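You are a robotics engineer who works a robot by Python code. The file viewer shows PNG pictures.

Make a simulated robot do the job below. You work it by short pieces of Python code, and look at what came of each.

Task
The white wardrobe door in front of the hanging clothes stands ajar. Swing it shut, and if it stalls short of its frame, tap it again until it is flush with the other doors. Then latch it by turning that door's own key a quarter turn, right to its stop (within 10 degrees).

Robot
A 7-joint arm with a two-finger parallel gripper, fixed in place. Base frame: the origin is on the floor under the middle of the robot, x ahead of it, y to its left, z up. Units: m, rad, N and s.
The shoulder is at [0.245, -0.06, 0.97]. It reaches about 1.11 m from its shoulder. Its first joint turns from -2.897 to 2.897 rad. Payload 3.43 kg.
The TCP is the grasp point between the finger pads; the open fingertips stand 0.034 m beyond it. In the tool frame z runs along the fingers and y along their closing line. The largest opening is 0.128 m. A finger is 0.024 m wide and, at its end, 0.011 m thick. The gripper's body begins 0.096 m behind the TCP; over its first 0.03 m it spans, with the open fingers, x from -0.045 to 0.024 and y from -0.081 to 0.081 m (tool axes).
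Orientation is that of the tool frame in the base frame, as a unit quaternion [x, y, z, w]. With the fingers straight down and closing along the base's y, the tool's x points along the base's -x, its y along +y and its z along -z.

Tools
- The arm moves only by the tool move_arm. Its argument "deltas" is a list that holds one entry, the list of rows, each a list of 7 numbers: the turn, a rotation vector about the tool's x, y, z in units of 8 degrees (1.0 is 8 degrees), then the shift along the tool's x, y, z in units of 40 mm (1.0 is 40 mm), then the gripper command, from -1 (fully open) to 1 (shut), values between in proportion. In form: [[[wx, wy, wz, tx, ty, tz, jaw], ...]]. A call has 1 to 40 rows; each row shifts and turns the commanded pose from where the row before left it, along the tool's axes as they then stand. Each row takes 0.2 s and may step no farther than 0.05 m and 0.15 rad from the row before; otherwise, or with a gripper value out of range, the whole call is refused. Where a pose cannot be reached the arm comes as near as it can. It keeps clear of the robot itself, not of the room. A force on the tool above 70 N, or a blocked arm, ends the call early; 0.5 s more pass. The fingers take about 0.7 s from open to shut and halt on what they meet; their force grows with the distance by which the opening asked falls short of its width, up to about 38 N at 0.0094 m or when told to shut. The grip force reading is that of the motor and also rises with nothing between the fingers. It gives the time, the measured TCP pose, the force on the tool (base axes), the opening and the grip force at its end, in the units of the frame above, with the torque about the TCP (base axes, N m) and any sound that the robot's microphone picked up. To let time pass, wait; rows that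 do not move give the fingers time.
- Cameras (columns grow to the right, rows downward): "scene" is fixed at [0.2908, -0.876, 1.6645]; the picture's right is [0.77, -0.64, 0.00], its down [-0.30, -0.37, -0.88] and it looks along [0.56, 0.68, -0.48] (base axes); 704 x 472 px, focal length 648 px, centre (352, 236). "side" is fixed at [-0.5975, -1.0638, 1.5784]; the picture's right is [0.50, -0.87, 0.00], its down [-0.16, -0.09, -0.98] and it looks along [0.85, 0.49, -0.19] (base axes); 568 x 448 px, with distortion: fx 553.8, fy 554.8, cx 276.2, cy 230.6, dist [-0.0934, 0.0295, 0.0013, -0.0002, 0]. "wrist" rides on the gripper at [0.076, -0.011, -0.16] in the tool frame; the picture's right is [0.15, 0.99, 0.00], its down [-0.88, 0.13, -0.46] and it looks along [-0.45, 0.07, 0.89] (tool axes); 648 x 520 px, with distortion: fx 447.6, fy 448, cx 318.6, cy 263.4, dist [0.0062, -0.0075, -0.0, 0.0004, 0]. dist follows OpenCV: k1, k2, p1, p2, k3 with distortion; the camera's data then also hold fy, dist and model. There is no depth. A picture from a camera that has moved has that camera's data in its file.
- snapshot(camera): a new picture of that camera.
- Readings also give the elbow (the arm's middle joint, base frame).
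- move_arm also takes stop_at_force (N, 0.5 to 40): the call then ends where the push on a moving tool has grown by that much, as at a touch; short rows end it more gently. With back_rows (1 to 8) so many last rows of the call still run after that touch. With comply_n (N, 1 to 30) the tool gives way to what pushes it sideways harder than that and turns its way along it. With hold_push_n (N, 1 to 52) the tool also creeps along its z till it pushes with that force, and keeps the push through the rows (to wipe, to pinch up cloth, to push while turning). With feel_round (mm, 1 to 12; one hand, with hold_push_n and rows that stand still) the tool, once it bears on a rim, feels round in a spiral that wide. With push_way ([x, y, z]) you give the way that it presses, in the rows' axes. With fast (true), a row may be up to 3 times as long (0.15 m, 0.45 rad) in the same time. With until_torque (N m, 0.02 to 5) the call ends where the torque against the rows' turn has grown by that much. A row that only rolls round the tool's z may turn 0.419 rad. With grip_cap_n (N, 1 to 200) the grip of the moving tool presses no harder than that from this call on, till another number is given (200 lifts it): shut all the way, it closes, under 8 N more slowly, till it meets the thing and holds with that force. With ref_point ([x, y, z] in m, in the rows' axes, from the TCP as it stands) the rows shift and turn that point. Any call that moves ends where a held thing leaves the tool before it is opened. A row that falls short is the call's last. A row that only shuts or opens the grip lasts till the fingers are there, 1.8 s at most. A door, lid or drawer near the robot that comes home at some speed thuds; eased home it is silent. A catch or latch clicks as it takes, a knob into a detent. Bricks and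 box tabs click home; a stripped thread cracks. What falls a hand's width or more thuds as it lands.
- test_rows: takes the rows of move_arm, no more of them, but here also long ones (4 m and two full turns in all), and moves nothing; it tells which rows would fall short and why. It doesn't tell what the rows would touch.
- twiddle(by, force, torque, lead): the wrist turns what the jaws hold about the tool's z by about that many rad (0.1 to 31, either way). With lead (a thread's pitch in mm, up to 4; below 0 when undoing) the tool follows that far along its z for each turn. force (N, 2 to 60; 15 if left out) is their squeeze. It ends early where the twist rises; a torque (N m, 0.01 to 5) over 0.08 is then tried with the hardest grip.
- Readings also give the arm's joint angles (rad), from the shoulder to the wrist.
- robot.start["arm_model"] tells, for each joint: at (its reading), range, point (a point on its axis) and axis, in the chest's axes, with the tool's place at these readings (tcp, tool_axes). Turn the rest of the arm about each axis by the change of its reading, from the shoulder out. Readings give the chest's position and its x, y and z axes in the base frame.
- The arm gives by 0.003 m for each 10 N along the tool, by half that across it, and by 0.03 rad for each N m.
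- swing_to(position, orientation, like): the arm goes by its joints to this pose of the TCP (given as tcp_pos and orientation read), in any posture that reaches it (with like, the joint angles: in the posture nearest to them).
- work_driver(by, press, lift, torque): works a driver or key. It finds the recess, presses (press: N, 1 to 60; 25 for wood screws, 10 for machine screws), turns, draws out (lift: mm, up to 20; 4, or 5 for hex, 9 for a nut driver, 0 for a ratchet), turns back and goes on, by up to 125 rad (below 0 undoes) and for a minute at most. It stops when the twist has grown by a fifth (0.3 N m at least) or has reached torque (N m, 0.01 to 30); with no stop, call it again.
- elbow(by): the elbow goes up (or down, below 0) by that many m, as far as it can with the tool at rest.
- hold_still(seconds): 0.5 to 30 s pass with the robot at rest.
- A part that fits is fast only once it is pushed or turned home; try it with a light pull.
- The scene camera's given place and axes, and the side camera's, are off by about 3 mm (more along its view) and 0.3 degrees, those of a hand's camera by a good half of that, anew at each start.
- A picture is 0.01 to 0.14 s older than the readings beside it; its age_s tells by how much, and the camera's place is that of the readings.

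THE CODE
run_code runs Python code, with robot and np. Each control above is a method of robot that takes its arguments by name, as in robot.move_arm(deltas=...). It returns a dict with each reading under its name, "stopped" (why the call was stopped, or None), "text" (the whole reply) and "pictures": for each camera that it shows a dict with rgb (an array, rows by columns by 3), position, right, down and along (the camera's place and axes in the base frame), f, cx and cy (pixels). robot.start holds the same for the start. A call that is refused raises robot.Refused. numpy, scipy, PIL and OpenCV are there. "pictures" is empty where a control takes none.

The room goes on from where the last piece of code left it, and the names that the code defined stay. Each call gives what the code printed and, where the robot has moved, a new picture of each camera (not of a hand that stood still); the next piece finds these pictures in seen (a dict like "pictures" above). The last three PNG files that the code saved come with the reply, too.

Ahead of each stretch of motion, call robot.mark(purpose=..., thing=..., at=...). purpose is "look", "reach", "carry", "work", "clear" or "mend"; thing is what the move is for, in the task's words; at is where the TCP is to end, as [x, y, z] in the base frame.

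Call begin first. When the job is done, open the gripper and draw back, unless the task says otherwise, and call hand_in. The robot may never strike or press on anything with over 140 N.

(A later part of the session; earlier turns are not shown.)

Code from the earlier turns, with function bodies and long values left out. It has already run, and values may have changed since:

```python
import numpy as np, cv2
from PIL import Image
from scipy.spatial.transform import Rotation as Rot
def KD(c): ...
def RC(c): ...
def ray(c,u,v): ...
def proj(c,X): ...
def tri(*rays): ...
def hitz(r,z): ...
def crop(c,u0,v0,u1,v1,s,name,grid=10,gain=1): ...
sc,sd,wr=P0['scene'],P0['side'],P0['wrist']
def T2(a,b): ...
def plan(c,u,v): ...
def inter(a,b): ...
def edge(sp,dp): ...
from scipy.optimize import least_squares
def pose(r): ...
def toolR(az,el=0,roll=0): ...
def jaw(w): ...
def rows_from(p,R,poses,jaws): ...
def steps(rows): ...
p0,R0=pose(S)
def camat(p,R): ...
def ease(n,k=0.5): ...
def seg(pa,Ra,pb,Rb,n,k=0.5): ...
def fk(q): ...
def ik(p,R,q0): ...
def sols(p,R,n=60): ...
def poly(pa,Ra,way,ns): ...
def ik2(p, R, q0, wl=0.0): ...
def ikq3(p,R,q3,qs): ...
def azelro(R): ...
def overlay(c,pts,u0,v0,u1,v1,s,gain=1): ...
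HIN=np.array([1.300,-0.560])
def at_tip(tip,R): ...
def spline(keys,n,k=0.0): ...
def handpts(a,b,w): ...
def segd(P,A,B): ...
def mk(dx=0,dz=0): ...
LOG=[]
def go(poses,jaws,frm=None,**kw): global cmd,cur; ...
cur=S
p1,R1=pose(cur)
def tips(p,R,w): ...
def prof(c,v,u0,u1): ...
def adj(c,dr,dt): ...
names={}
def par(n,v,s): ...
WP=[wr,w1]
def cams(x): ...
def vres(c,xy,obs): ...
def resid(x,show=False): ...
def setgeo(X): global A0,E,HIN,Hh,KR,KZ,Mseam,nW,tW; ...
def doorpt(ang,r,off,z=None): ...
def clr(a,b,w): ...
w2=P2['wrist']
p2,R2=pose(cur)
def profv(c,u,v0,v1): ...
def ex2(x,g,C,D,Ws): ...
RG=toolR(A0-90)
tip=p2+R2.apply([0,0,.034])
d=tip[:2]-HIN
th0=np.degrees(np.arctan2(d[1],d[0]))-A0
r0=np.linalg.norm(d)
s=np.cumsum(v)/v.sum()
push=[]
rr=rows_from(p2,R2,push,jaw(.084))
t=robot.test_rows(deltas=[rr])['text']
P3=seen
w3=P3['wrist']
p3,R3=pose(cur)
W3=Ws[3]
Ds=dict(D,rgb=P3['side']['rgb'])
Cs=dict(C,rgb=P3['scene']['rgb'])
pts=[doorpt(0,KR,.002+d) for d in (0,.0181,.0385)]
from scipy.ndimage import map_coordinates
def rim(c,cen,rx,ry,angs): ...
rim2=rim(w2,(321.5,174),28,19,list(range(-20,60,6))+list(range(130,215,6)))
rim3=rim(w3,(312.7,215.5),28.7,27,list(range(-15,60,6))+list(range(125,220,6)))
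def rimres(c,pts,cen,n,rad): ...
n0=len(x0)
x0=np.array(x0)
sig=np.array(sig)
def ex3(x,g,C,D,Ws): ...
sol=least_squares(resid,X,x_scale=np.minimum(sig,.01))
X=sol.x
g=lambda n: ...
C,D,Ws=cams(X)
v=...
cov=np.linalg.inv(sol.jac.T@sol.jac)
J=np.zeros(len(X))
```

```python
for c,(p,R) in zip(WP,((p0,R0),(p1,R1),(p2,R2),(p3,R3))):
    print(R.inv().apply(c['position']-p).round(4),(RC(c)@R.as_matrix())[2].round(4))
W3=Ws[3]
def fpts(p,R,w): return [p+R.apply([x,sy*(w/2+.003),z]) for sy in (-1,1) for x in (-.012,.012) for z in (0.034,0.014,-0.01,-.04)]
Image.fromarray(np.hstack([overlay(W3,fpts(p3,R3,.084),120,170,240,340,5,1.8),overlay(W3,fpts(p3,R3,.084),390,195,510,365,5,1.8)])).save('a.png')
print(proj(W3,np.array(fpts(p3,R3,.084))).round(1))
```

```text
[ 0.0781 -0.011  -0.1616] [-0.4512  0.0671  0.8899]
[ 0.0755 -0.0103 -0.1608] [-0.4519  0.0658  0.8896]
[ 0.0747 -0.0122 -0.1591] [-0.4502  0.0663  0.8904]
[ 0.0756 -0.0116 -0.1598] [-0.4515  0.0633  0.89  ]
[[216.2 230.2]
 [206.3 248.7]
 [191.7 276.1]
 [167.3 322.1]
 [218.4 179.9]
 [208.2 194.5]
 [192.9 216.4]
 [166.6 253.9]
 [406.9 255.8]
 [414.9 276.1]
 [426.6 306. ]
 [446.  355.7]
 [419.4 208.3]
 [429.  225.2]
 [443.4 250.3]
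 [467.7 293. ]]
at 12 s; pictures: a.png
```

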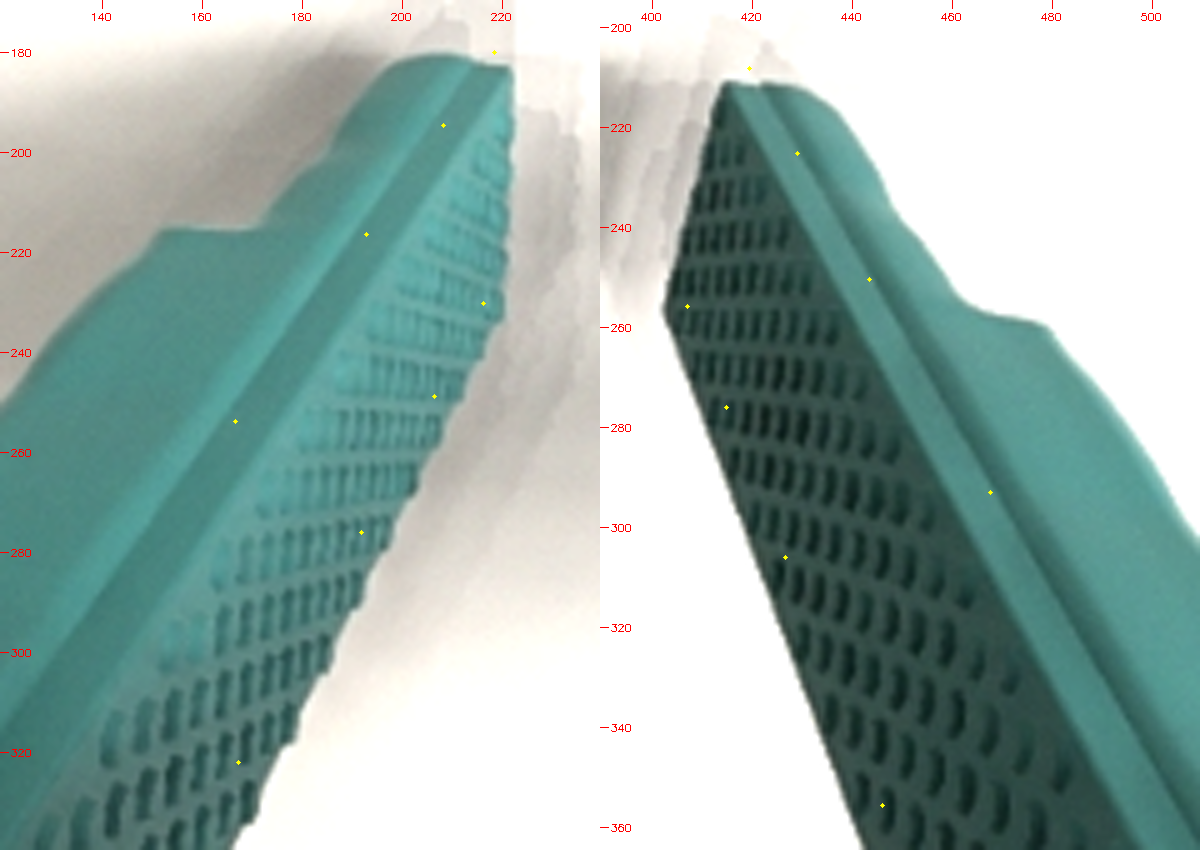

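```python
camTm=np.array([0.076,-0.011,-0.16]); camRm=Rot.from_matrix(np.array([RC(c)@R.as_matrix() for c,(p,R) in zip(WP,((p0,R0),(p1,R1),(p2,R2),(p3,R3)))])).mean().as_matrix()
base=dict(wr,position=camTm,right=camRm[0],down=camRm[1],along=camRm[2])
obs=[(.012,-1,.084,(222,183)),(-.012,-1,.084,(220.5,233)),(.012,1,.084,(414.5,211)),(-.012,1,.084,(402.5,257)),
     (.012,-1,.128,(171.5,175.5)),(-.012,-1,.128,(171.5,225.5)),(.012,1,.128,(462.5,218)),(-.012,1,.128,(448,262.5))]
def f(x):
    c=adj(base,x[:3],x[3:6]); r=[]
    for xx,sy,w,uv in obs: r+=list((proj(c,np.array([xx*x[7],sy*(w/2+x[6]),.034+x[8]]))-uv)/.5)
    return np.r_[r,x[:3]/.003,x[3:6]/[.002,.002,.003],x[6]/.003,(x[7]-1)/.05,x[8]/.001]
s_=least_squares(f,[0,0,0,0,0,0,0,1,0]); print(s_.x.round(4),s_.fun.round(1))
CT=adj(base,s_.x[:3],s_.x[3:6]); print(CT['position'])
nt=R3.inv().apply(nW); print('door normal in tool',nt)
def rose_in_tool(rimpts,nt,x_=(0,0,.05)):
    return least_squares(lambda c:rimres(CT,rimpts,c,nt,g('rad')[0]),x_).x
rt=rose_in_tool(rim3,nt); print('rose',rt)
# ring model overlay
def ringpts(cen,nt,roll,Rr=.0125):
    e=np.array([np.cos(roll),np.sin(roll),0]); return [cen+Rr*(np.cos(a)*e+np.sin(a)*nt) for a in np.linspace(0,2*np.pi,24,endpoint=False)]
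CT3=dict(CT,rgb=w3['rgb'])
Image.fromarray(np.hstack([overlay(CT3,ringpts(rt-nt*.0387,nt,np.radians(a))+[rt,rt-nt*.0184],280,180,345,295,7,1.8) for a in (-5,0,5)])).save('a.png')
```

```text
[-2.000e-04 -7.000e-04  2.500e-03  1.000e-03 -9.000e-04  3.800e-03
  1.000e-03  9.755e-01 -5.000e-04] [ 1.   0.6 -1.1 -1.5  0.5 -0.6  0.3 -0.  -0.   1.   0.1  0.4 -0.5 -1.1
 -0.2  1.2 -0.1 -0.2  0.8  0.5 -0.4  1.3  0.3 -0.5 -0.5]
[ 0.075208   -0.00990863 -0.15620466]
door normal in tool [-3.15721070e-04  1.30832196e-03  9.99999094e-01]
rose [-0.00596749 -0.00120267  0.05423462]
at 12 s; pictures: a.png
```

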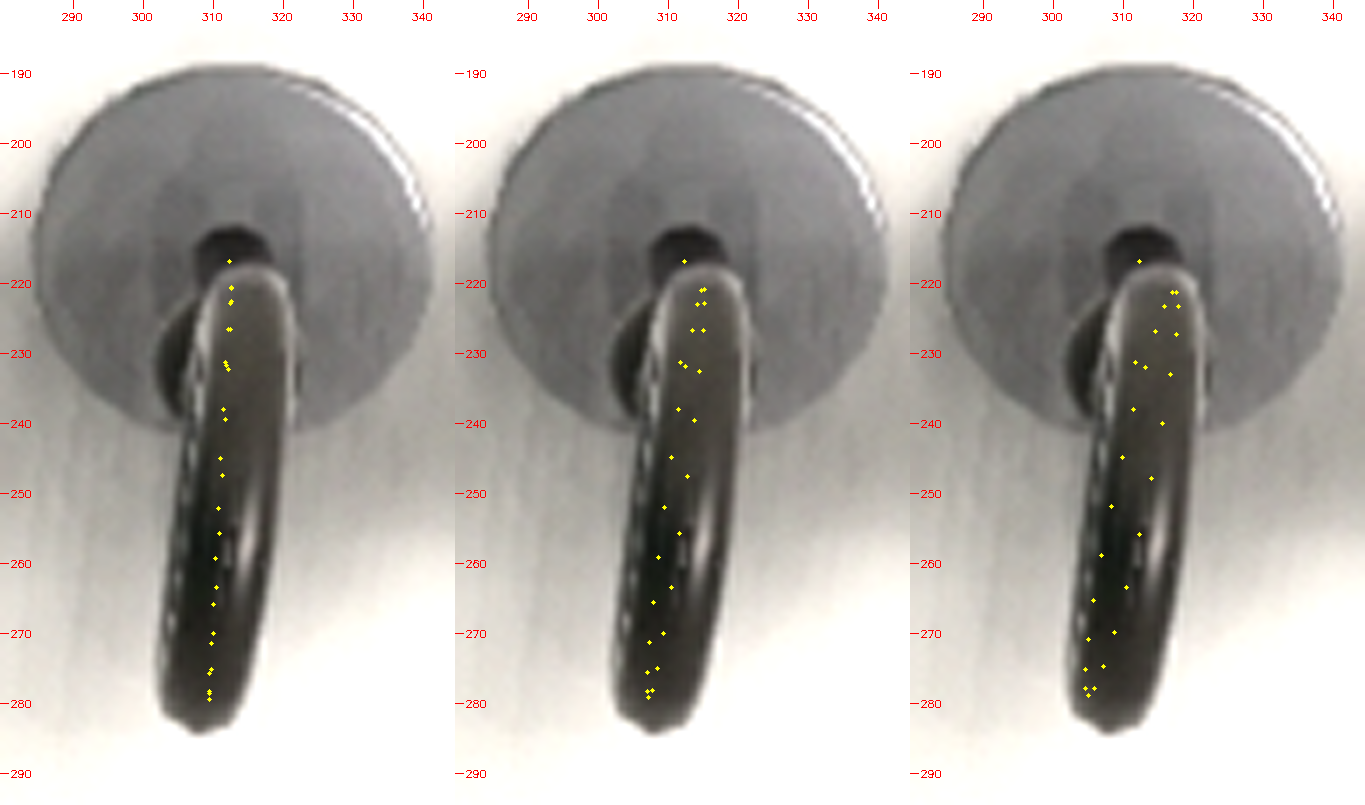

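```python
def rel(rows,**kw):
    global cur
    cur=robot.move_arm(deltas=[[[float(x) for x in r] for r in rows]],**kw); LOG.append(cur); print(cur['text']); print('az el roll',azelro(pose(cur)[1])); return cur
d=np.array([rt[0]-0.0002,rt[1],rt[2]-0.034-0.027]); print(d)
robot.mark(purpose='reach',thing="the door's key",at=(p3+R3.apply(d)).round(3).tolist())
rel([[0,0,0,*(d*k/0.04),jaw(w)] for k,w in ((.2,.066),(.3,.046),(.3,.03),(.2,.022))])
```

```text
[-0.00616749 -0.00120267 -0.00676538]
clock: 12.7
tcp_pos: [0.8667, -0.2308, 1.1642]
orientation: [0.27, 0.655, 0.654, 0.266]
wrist_force: [0.5, -1.1, -0.7]
wrist_torque: [0.02, 0.02, 0.04]
width: 0.0215
gripper_force: 0.0
joint angles: [-1.559, -1.241, -1.412, 1.831, -0.143, 0.494, 0.407]
elbow: [0.2807, -0.4914, 1.1229]
joints allow a turn about the tool's z of: [2.793, -3.665]
chest position: [0.2578, 0.0009, 0.9658]
chest axes: [[0.9999, -0.0001, -0.0137], [0.0001, 1.0, 0.0001], [0.0137, -0.0001, 0.9999]]
az el roll [45.5 -0.2  0.3]
at 13 s; pictures: scene, wrist, side
```

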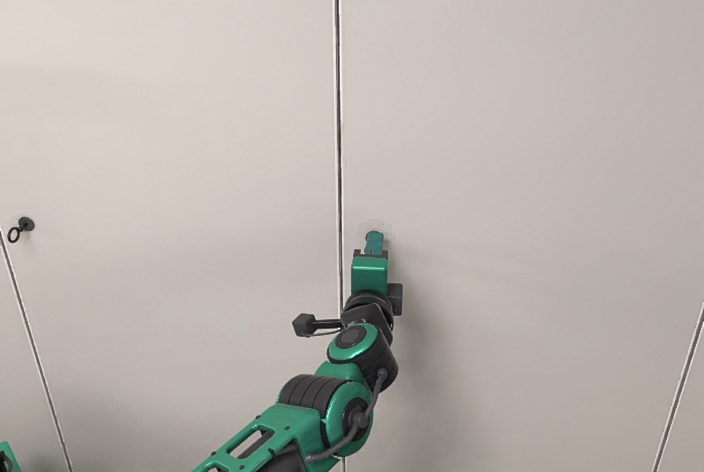

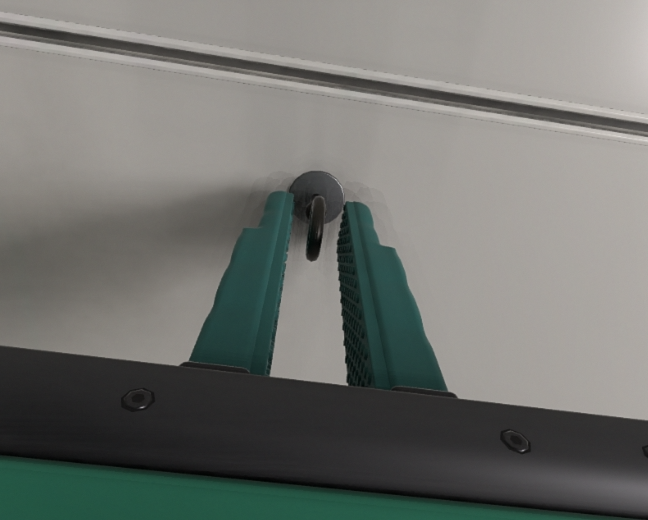

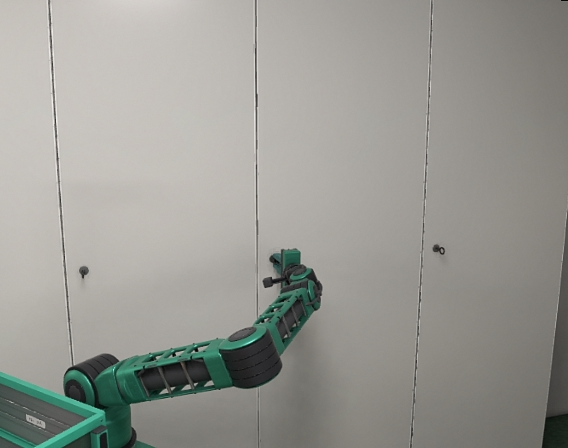

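```python
P4=seen; CT4=dict(CT,rgb=P4['wrist']['rgb'])
c0=np.array([0,0,.061])
circ=[c0+g('rad')[0]*np.array([np.cos(a),np.sin(a),0]) for a in np.linspace(0,2*np.pi,24,endpoint=False)]
fp=[[x,sy*(.0215/2+.001),.0335] for x in (-.0117,.0117) for sy in (-1,1)]
Image.fromarray(overlay(CT4,ringpts(c0-nt*.0387,nt,0)+circ+fp,270,160,370,280,8,1.8)).save('a.png')
```

```text
at 13 s; pictures: a.png
```

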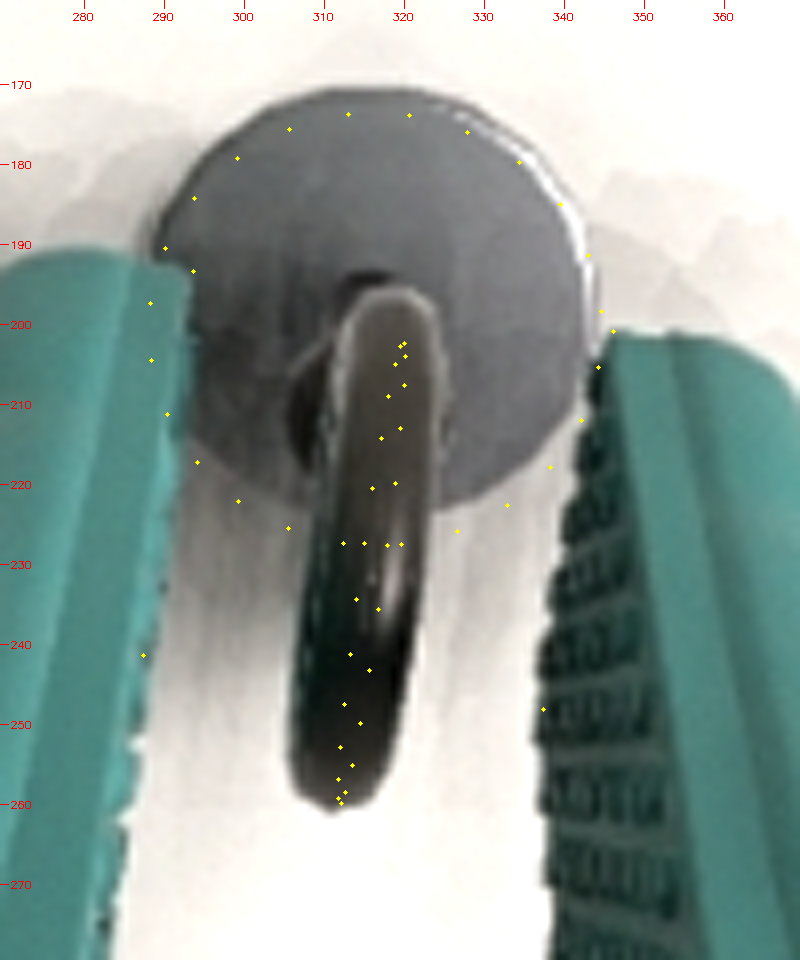

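```python
p4,R4=pose(cur); d=np.array([.0012,-.0003,0])
robot.mark(purpose='reach',thing="the door's key",at=(p4+R4.apply(d)).round(3).tolist())
rel([[0,0,0,*(d/0.04),jaw(.012)],[0,0,0,0,0,0,1],[0,0,0,0,0,0,1],[0,0,0,0,0,0,1]])
```

```text
clock: 13.8
tcp_pos: [0.8659, -0.229, 1.163]
orientation: [0.268, 0.654, 0.655, 0.266]
wrist_force: [-2.0, 1.4, 0.9]
mean force: [-0.65, 0.77, 0.3]
wrist_torque: [-0.14, -0.1, 0.07]
width: 0.0058
gripper_force: 38.2
joint angles: [-1.557, -1.246, -1.412, 1.84, -0.147, 0.489, 0.401]
elbow: [0.2804, -0.4889, 1.1229]
joints allow a turn about the tool's z of: [2.793, -3.665]
chest position: [0.2577, 0.0009, 0.9659]
chest axes: [[0.9999, -0.0001, -0.0137], [0.0001, 1.0, 0.0], [0.0137, 0.0, 0.9999]]
az el roll [45.6  0.   0.2]
at 14 s; pictures: scene, wrist, side
```

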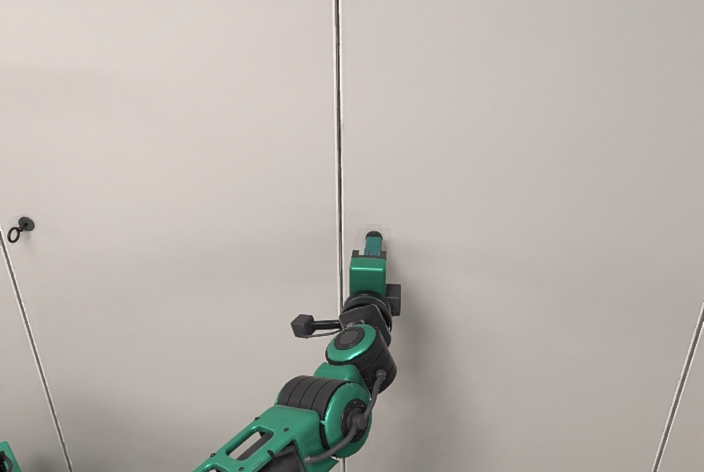

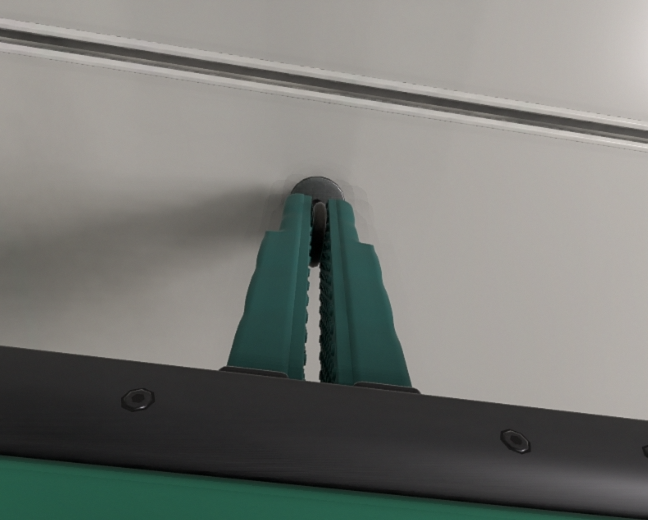

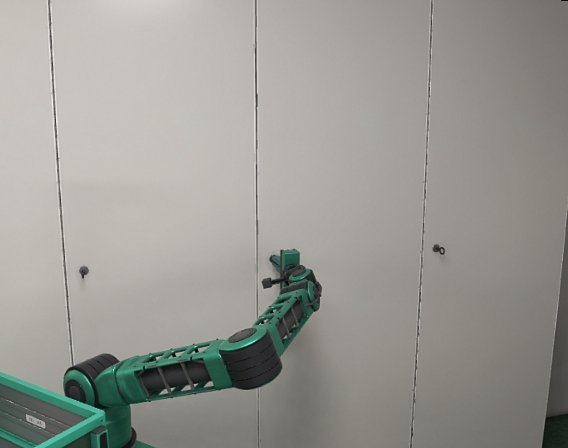

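```python
p5,R5=pose(cur)
robot.mark(purpose='work',thing="the door's key",at=p5.round(3).tolist())
an=[3,6]+[8]*8+[6,4,2.5,1.5]+[0.8]*12; print(sum(an))
rel([[0,0,-a/8,0,0,0,1] for a in an],until_torque=0.5)
print('torque about tool z',np.array(cur['wrist_torque'])@pose(cur)[1].apply([0,0,1]))
```

```text
96.6
clock: 18.4
tcp_pos: [0.8641, -0.228, 1.165]
orientation: [-0.271, 0.653, 0.27, 0.654]
wrist_force: [-1.1, 0.1, 0.8]
wrist_torque: [0.23, -0.08, -0.07]
width: 0.0058
gripper_force: 38.3
joint angles: [-1.545, -1.044, -1.646, 1.838, -0.489, 0.44, -1.033]
elbow: [0.2768, -0.4555, 1.2015]
joints allow a turn about the tool's z of: [4.363, -2.094]
chest position: [0.2577, 0.0009, 0.9659]
chest axes: [[0.9999, 0.0, -0.0136], [0.0, 1.0, 0.0], [0.0136, 0.0, 0.9999]]
heard: click
stopped in row 21: the torque grew by the amount asked; the commanded pose is now the measured one
az el roll [ 45.    0.  -90.1]
torque about tool z 0.10612020798307986
at 18 s; pictures: scene, wrist, side
```

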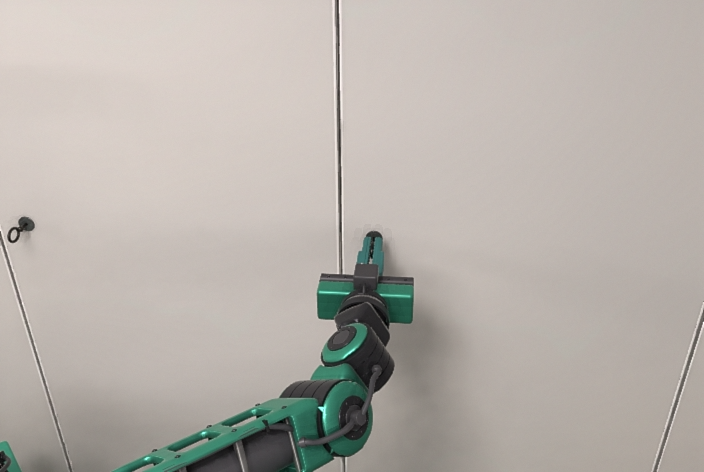

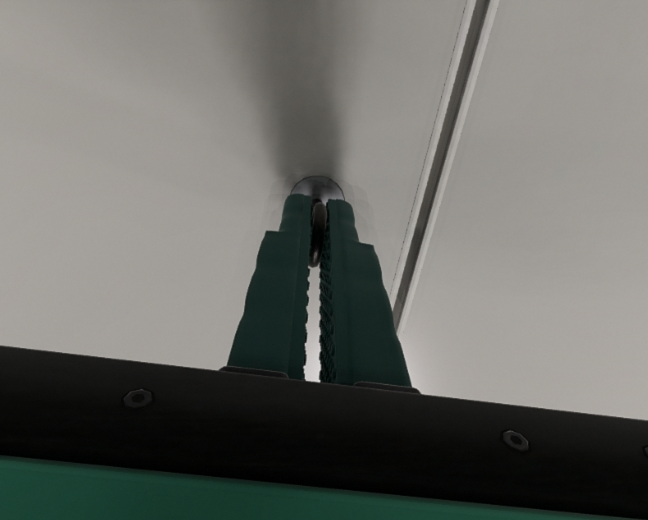

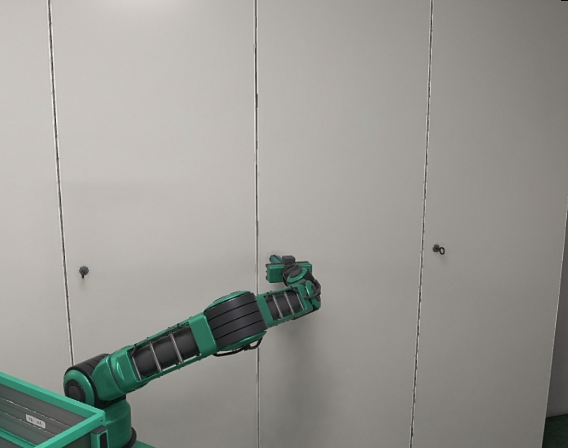

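```python
p6,R6=pose(cur)
rows=[[0,0,0,0,0,0,jaw(.04)]]+[[0,0,0,0,0,-s/40,jaw(w)] for s,w in ((6,.07),(14,.1),(24,.128),(28,.128),(26,.128),(16,.128),(6,.128))]
t=robot.test_rows(deltas=[rows])['text']; print(t)
if t.startswith('every row'):
    robot.mark(purpose='clear',thing="the door's key",at=(p6+R6.apply([0,0,-.12])).round(3).tolist())
    rel(rows)
```

```text
every row is in reach
clock: 20.9
tcp_pos: [0.7794, -0.3121, 1.1647]
orientation: [-0.271, 0.655, 0.27, 0.652]
wrist_force: [0.2, 0.4, -0.4]
wrist_torque: [-0.01, 0.01, -0.01]
width: 0.128
gripper_force: 0.0
joint angles: [-1.337, -1.093, -1.62, 1.833, -0.553, 0.641, -1.004]
elbow: [0.1921, -0.4638, 1.1802]
joints allow a turn about the tool's z of: [4.189, -2.094]
chest position: [0.2578, 0.0009, 0.9659]
chest axes: [[0.9999, 0.0, -0.0137], [0.0, 1.0, 0.0001], [0.0137, -0.0001, 0.9999]]
az el roll [ 45.   -0.3 -90. ]
at 21 s; pictures: scene, wrist, side
```

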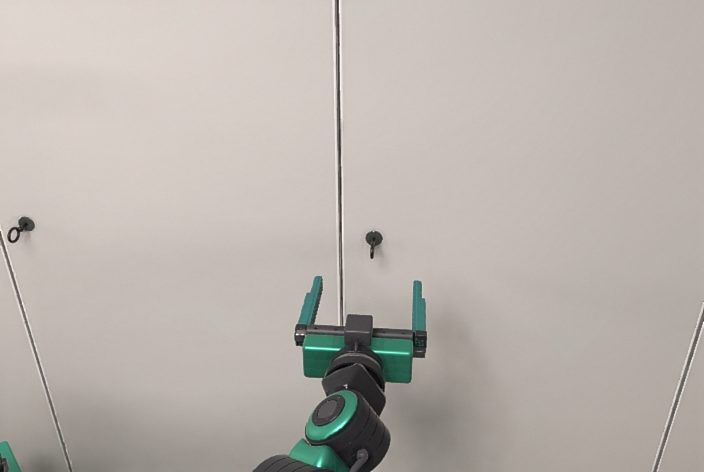

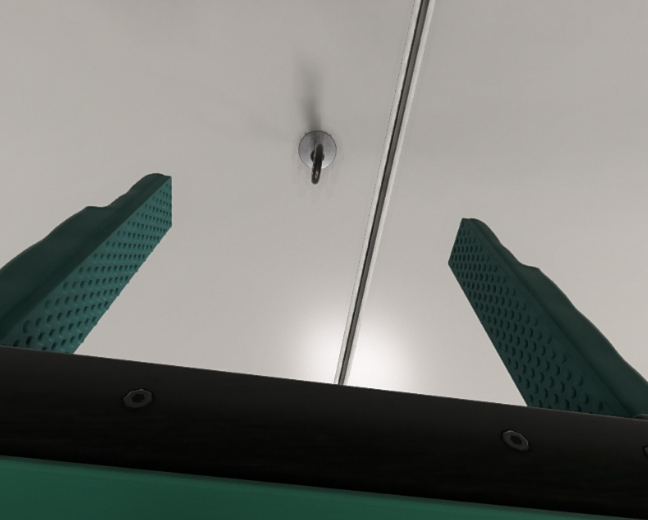

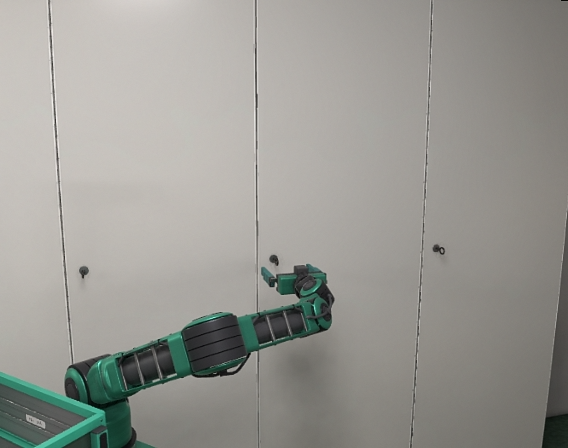

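```python
P7=seen; CT7=dict(CT,rgb=P7['wrist']['rgb']); p7,R7=pose(cur); nt7=R7.inv().apply(nW)
rim7=rim(P7['wrist'],(317.3,150),18.7,18.7,list(range(-60,60,6))+list(range(125,240,6)))
r7=rose_in_tool(rim7,nt7,(0,0,.18)); print(len(rim7),r7,'base',p7+R7.apply(r7),'before turning',g('rose3'))
Image.fromarray(np.hstack([overlay(CT7,ringpts(r7-nt7*.0387,nt7,np.radians(a)),295,125,340,195,10,1.4) for a in (-10,0,10)])).save('a.png')
```

```text
28 [ 0.00051077 -0.00023578  0.17377983] base [ 0.90250502 -0.18944909  1.16341412] before turning [ 0.90879168 -0.1874976   1.16362487]
at 21 s; pictures: a.png
```

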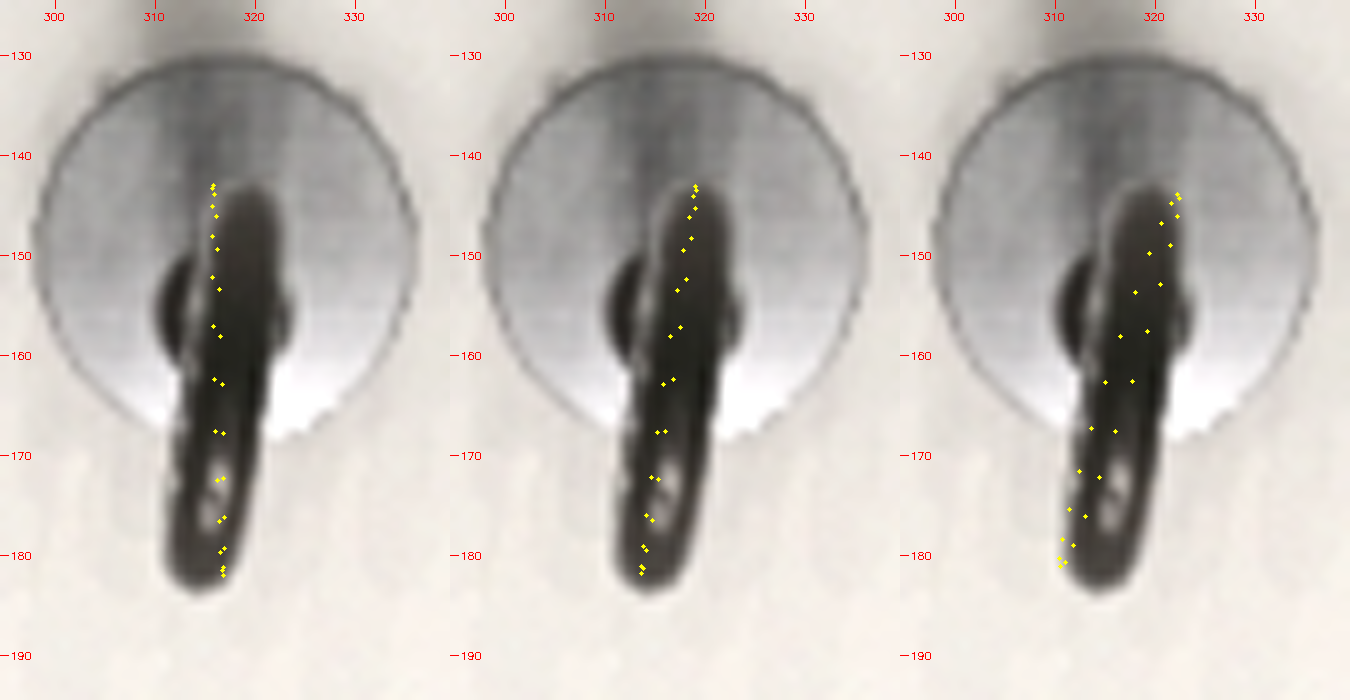

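```python
def seamc(c,v0,v1,u0,u1):
    r=c['rgb'][v0:v1,u0:u1].astype(float).mean(2); w=np.clip(np.median(r)-r-5,0,None); return round(float((w*np.arange(u0,u1)).sum()/w.sum()),2),round(float(w.sum()/np.median(r)/(v1-v0)),2)
for n,P in (('after click',P3),('gripped',LOG[4]['pictures']),('turned',LOG[5]['pictures']),('released',P7)):
    if P: print(n,seamc(P['side'],20,220,248,266),seamc(P['scene'],20,200,328,348))
C7=dict(C,rgb=P7['scene']['rgb'])
print('scene predicted',proj(C,g('rose3')),' if 5 mm proud',proj(C,g('rose3')-nW*.005))
circ=[g('rose3')+g('rad')[0]*(np.cos(a)*tW+np.sin(a)*np.array([0,0,1])) for a in np.linspace(0,2*np.pi,16,endpoint=False)]
Image.fromarray(np.hstack([overlay(C7,circ,355,222,395,265,14),overlay(dict(D,rgb=P7['side']['rgb']),circ,252,238,292,281,14)])).save('a.png')
```

```text
after click (255.95, 0.82) (338.05, 1.59)
released (255.82, 0.67) (338.3, 1.79)
scene predicted [374.80307244 236.58315577]  if 5 mm proud [374.63546474 238.06120637]
at 21 s; pictures: a.png
```

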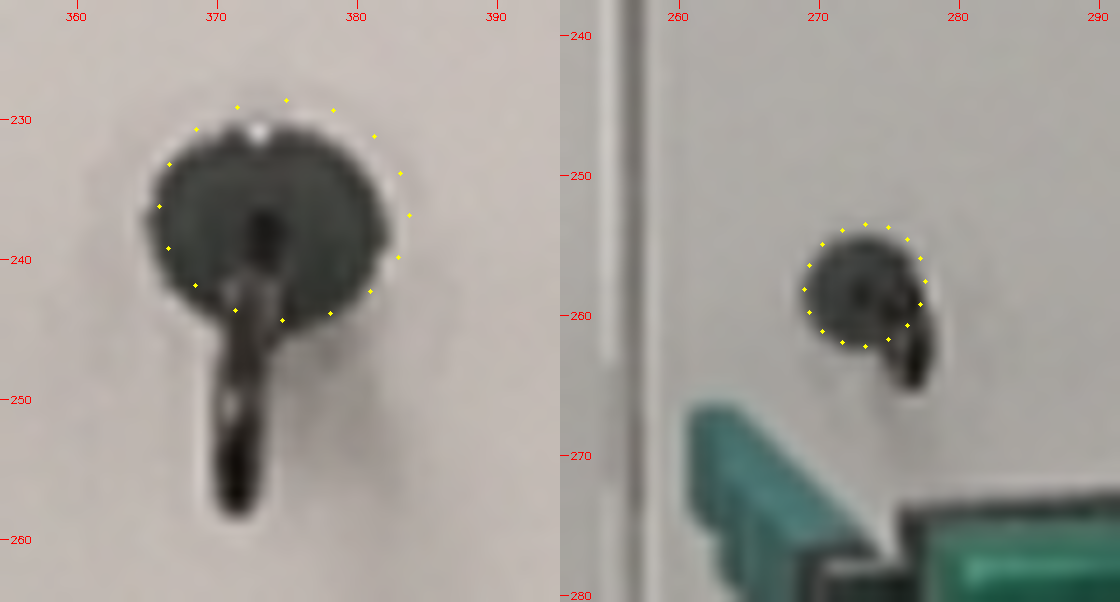

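```python
for n,P in (('after click',P3),('before grip',P4),('released',P7)):
    print(n,seamc(P['side'],20,220,248,266),seamc(P['scene'],20,200,328,348))
zk=g('rose')[2]; M3=np.r_[Mseam,0]
for n,c,uv in (('left scene',C,(26,223.5)),('own scene',C,(373.6,237.7)),('left side',D,(83.5,270)),('own side',D,(273,258.4)),('right side',D,(435.8,247.8))):
    Q=hitz(ray(c,*uv),zk); print(n,'plate face proud of the plane by',round(float((M3-Q)@nW)*1000,1),'mm')
Image.fromarray(np.hstack([crop(P['scene'],325,60,350,110,12,None) for P in (P3,P4,P7)]+[crop(P7['scene'],25,340,50,390,12,None)])).save('a.png')
```

```text
after click (255.95, 0.82) (338.05, 1.59)
before grip (255.82, 0.67) (338.29, 1.8)
released (255.82, 0.67) (338.3, 1.79)
left scene plate face proud of the plane by -0.3 mm
own scene plate face proud of the plane by 2.9 mm
left side plate face proud of the plane by 1.1 mm
own side plate face proud of the plane by 5.8 mm
right side plate face proud of the plane by 6.3 mm
at 21 s; pictures: a.png
```

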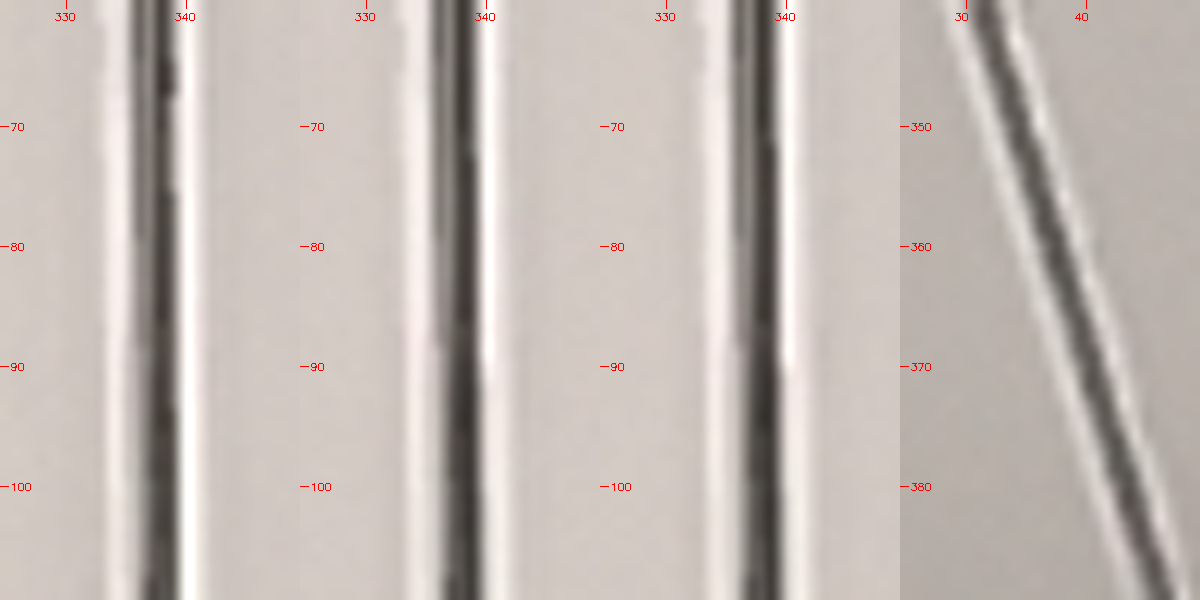

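Request:
hand_in()

```text
Handed in.
```

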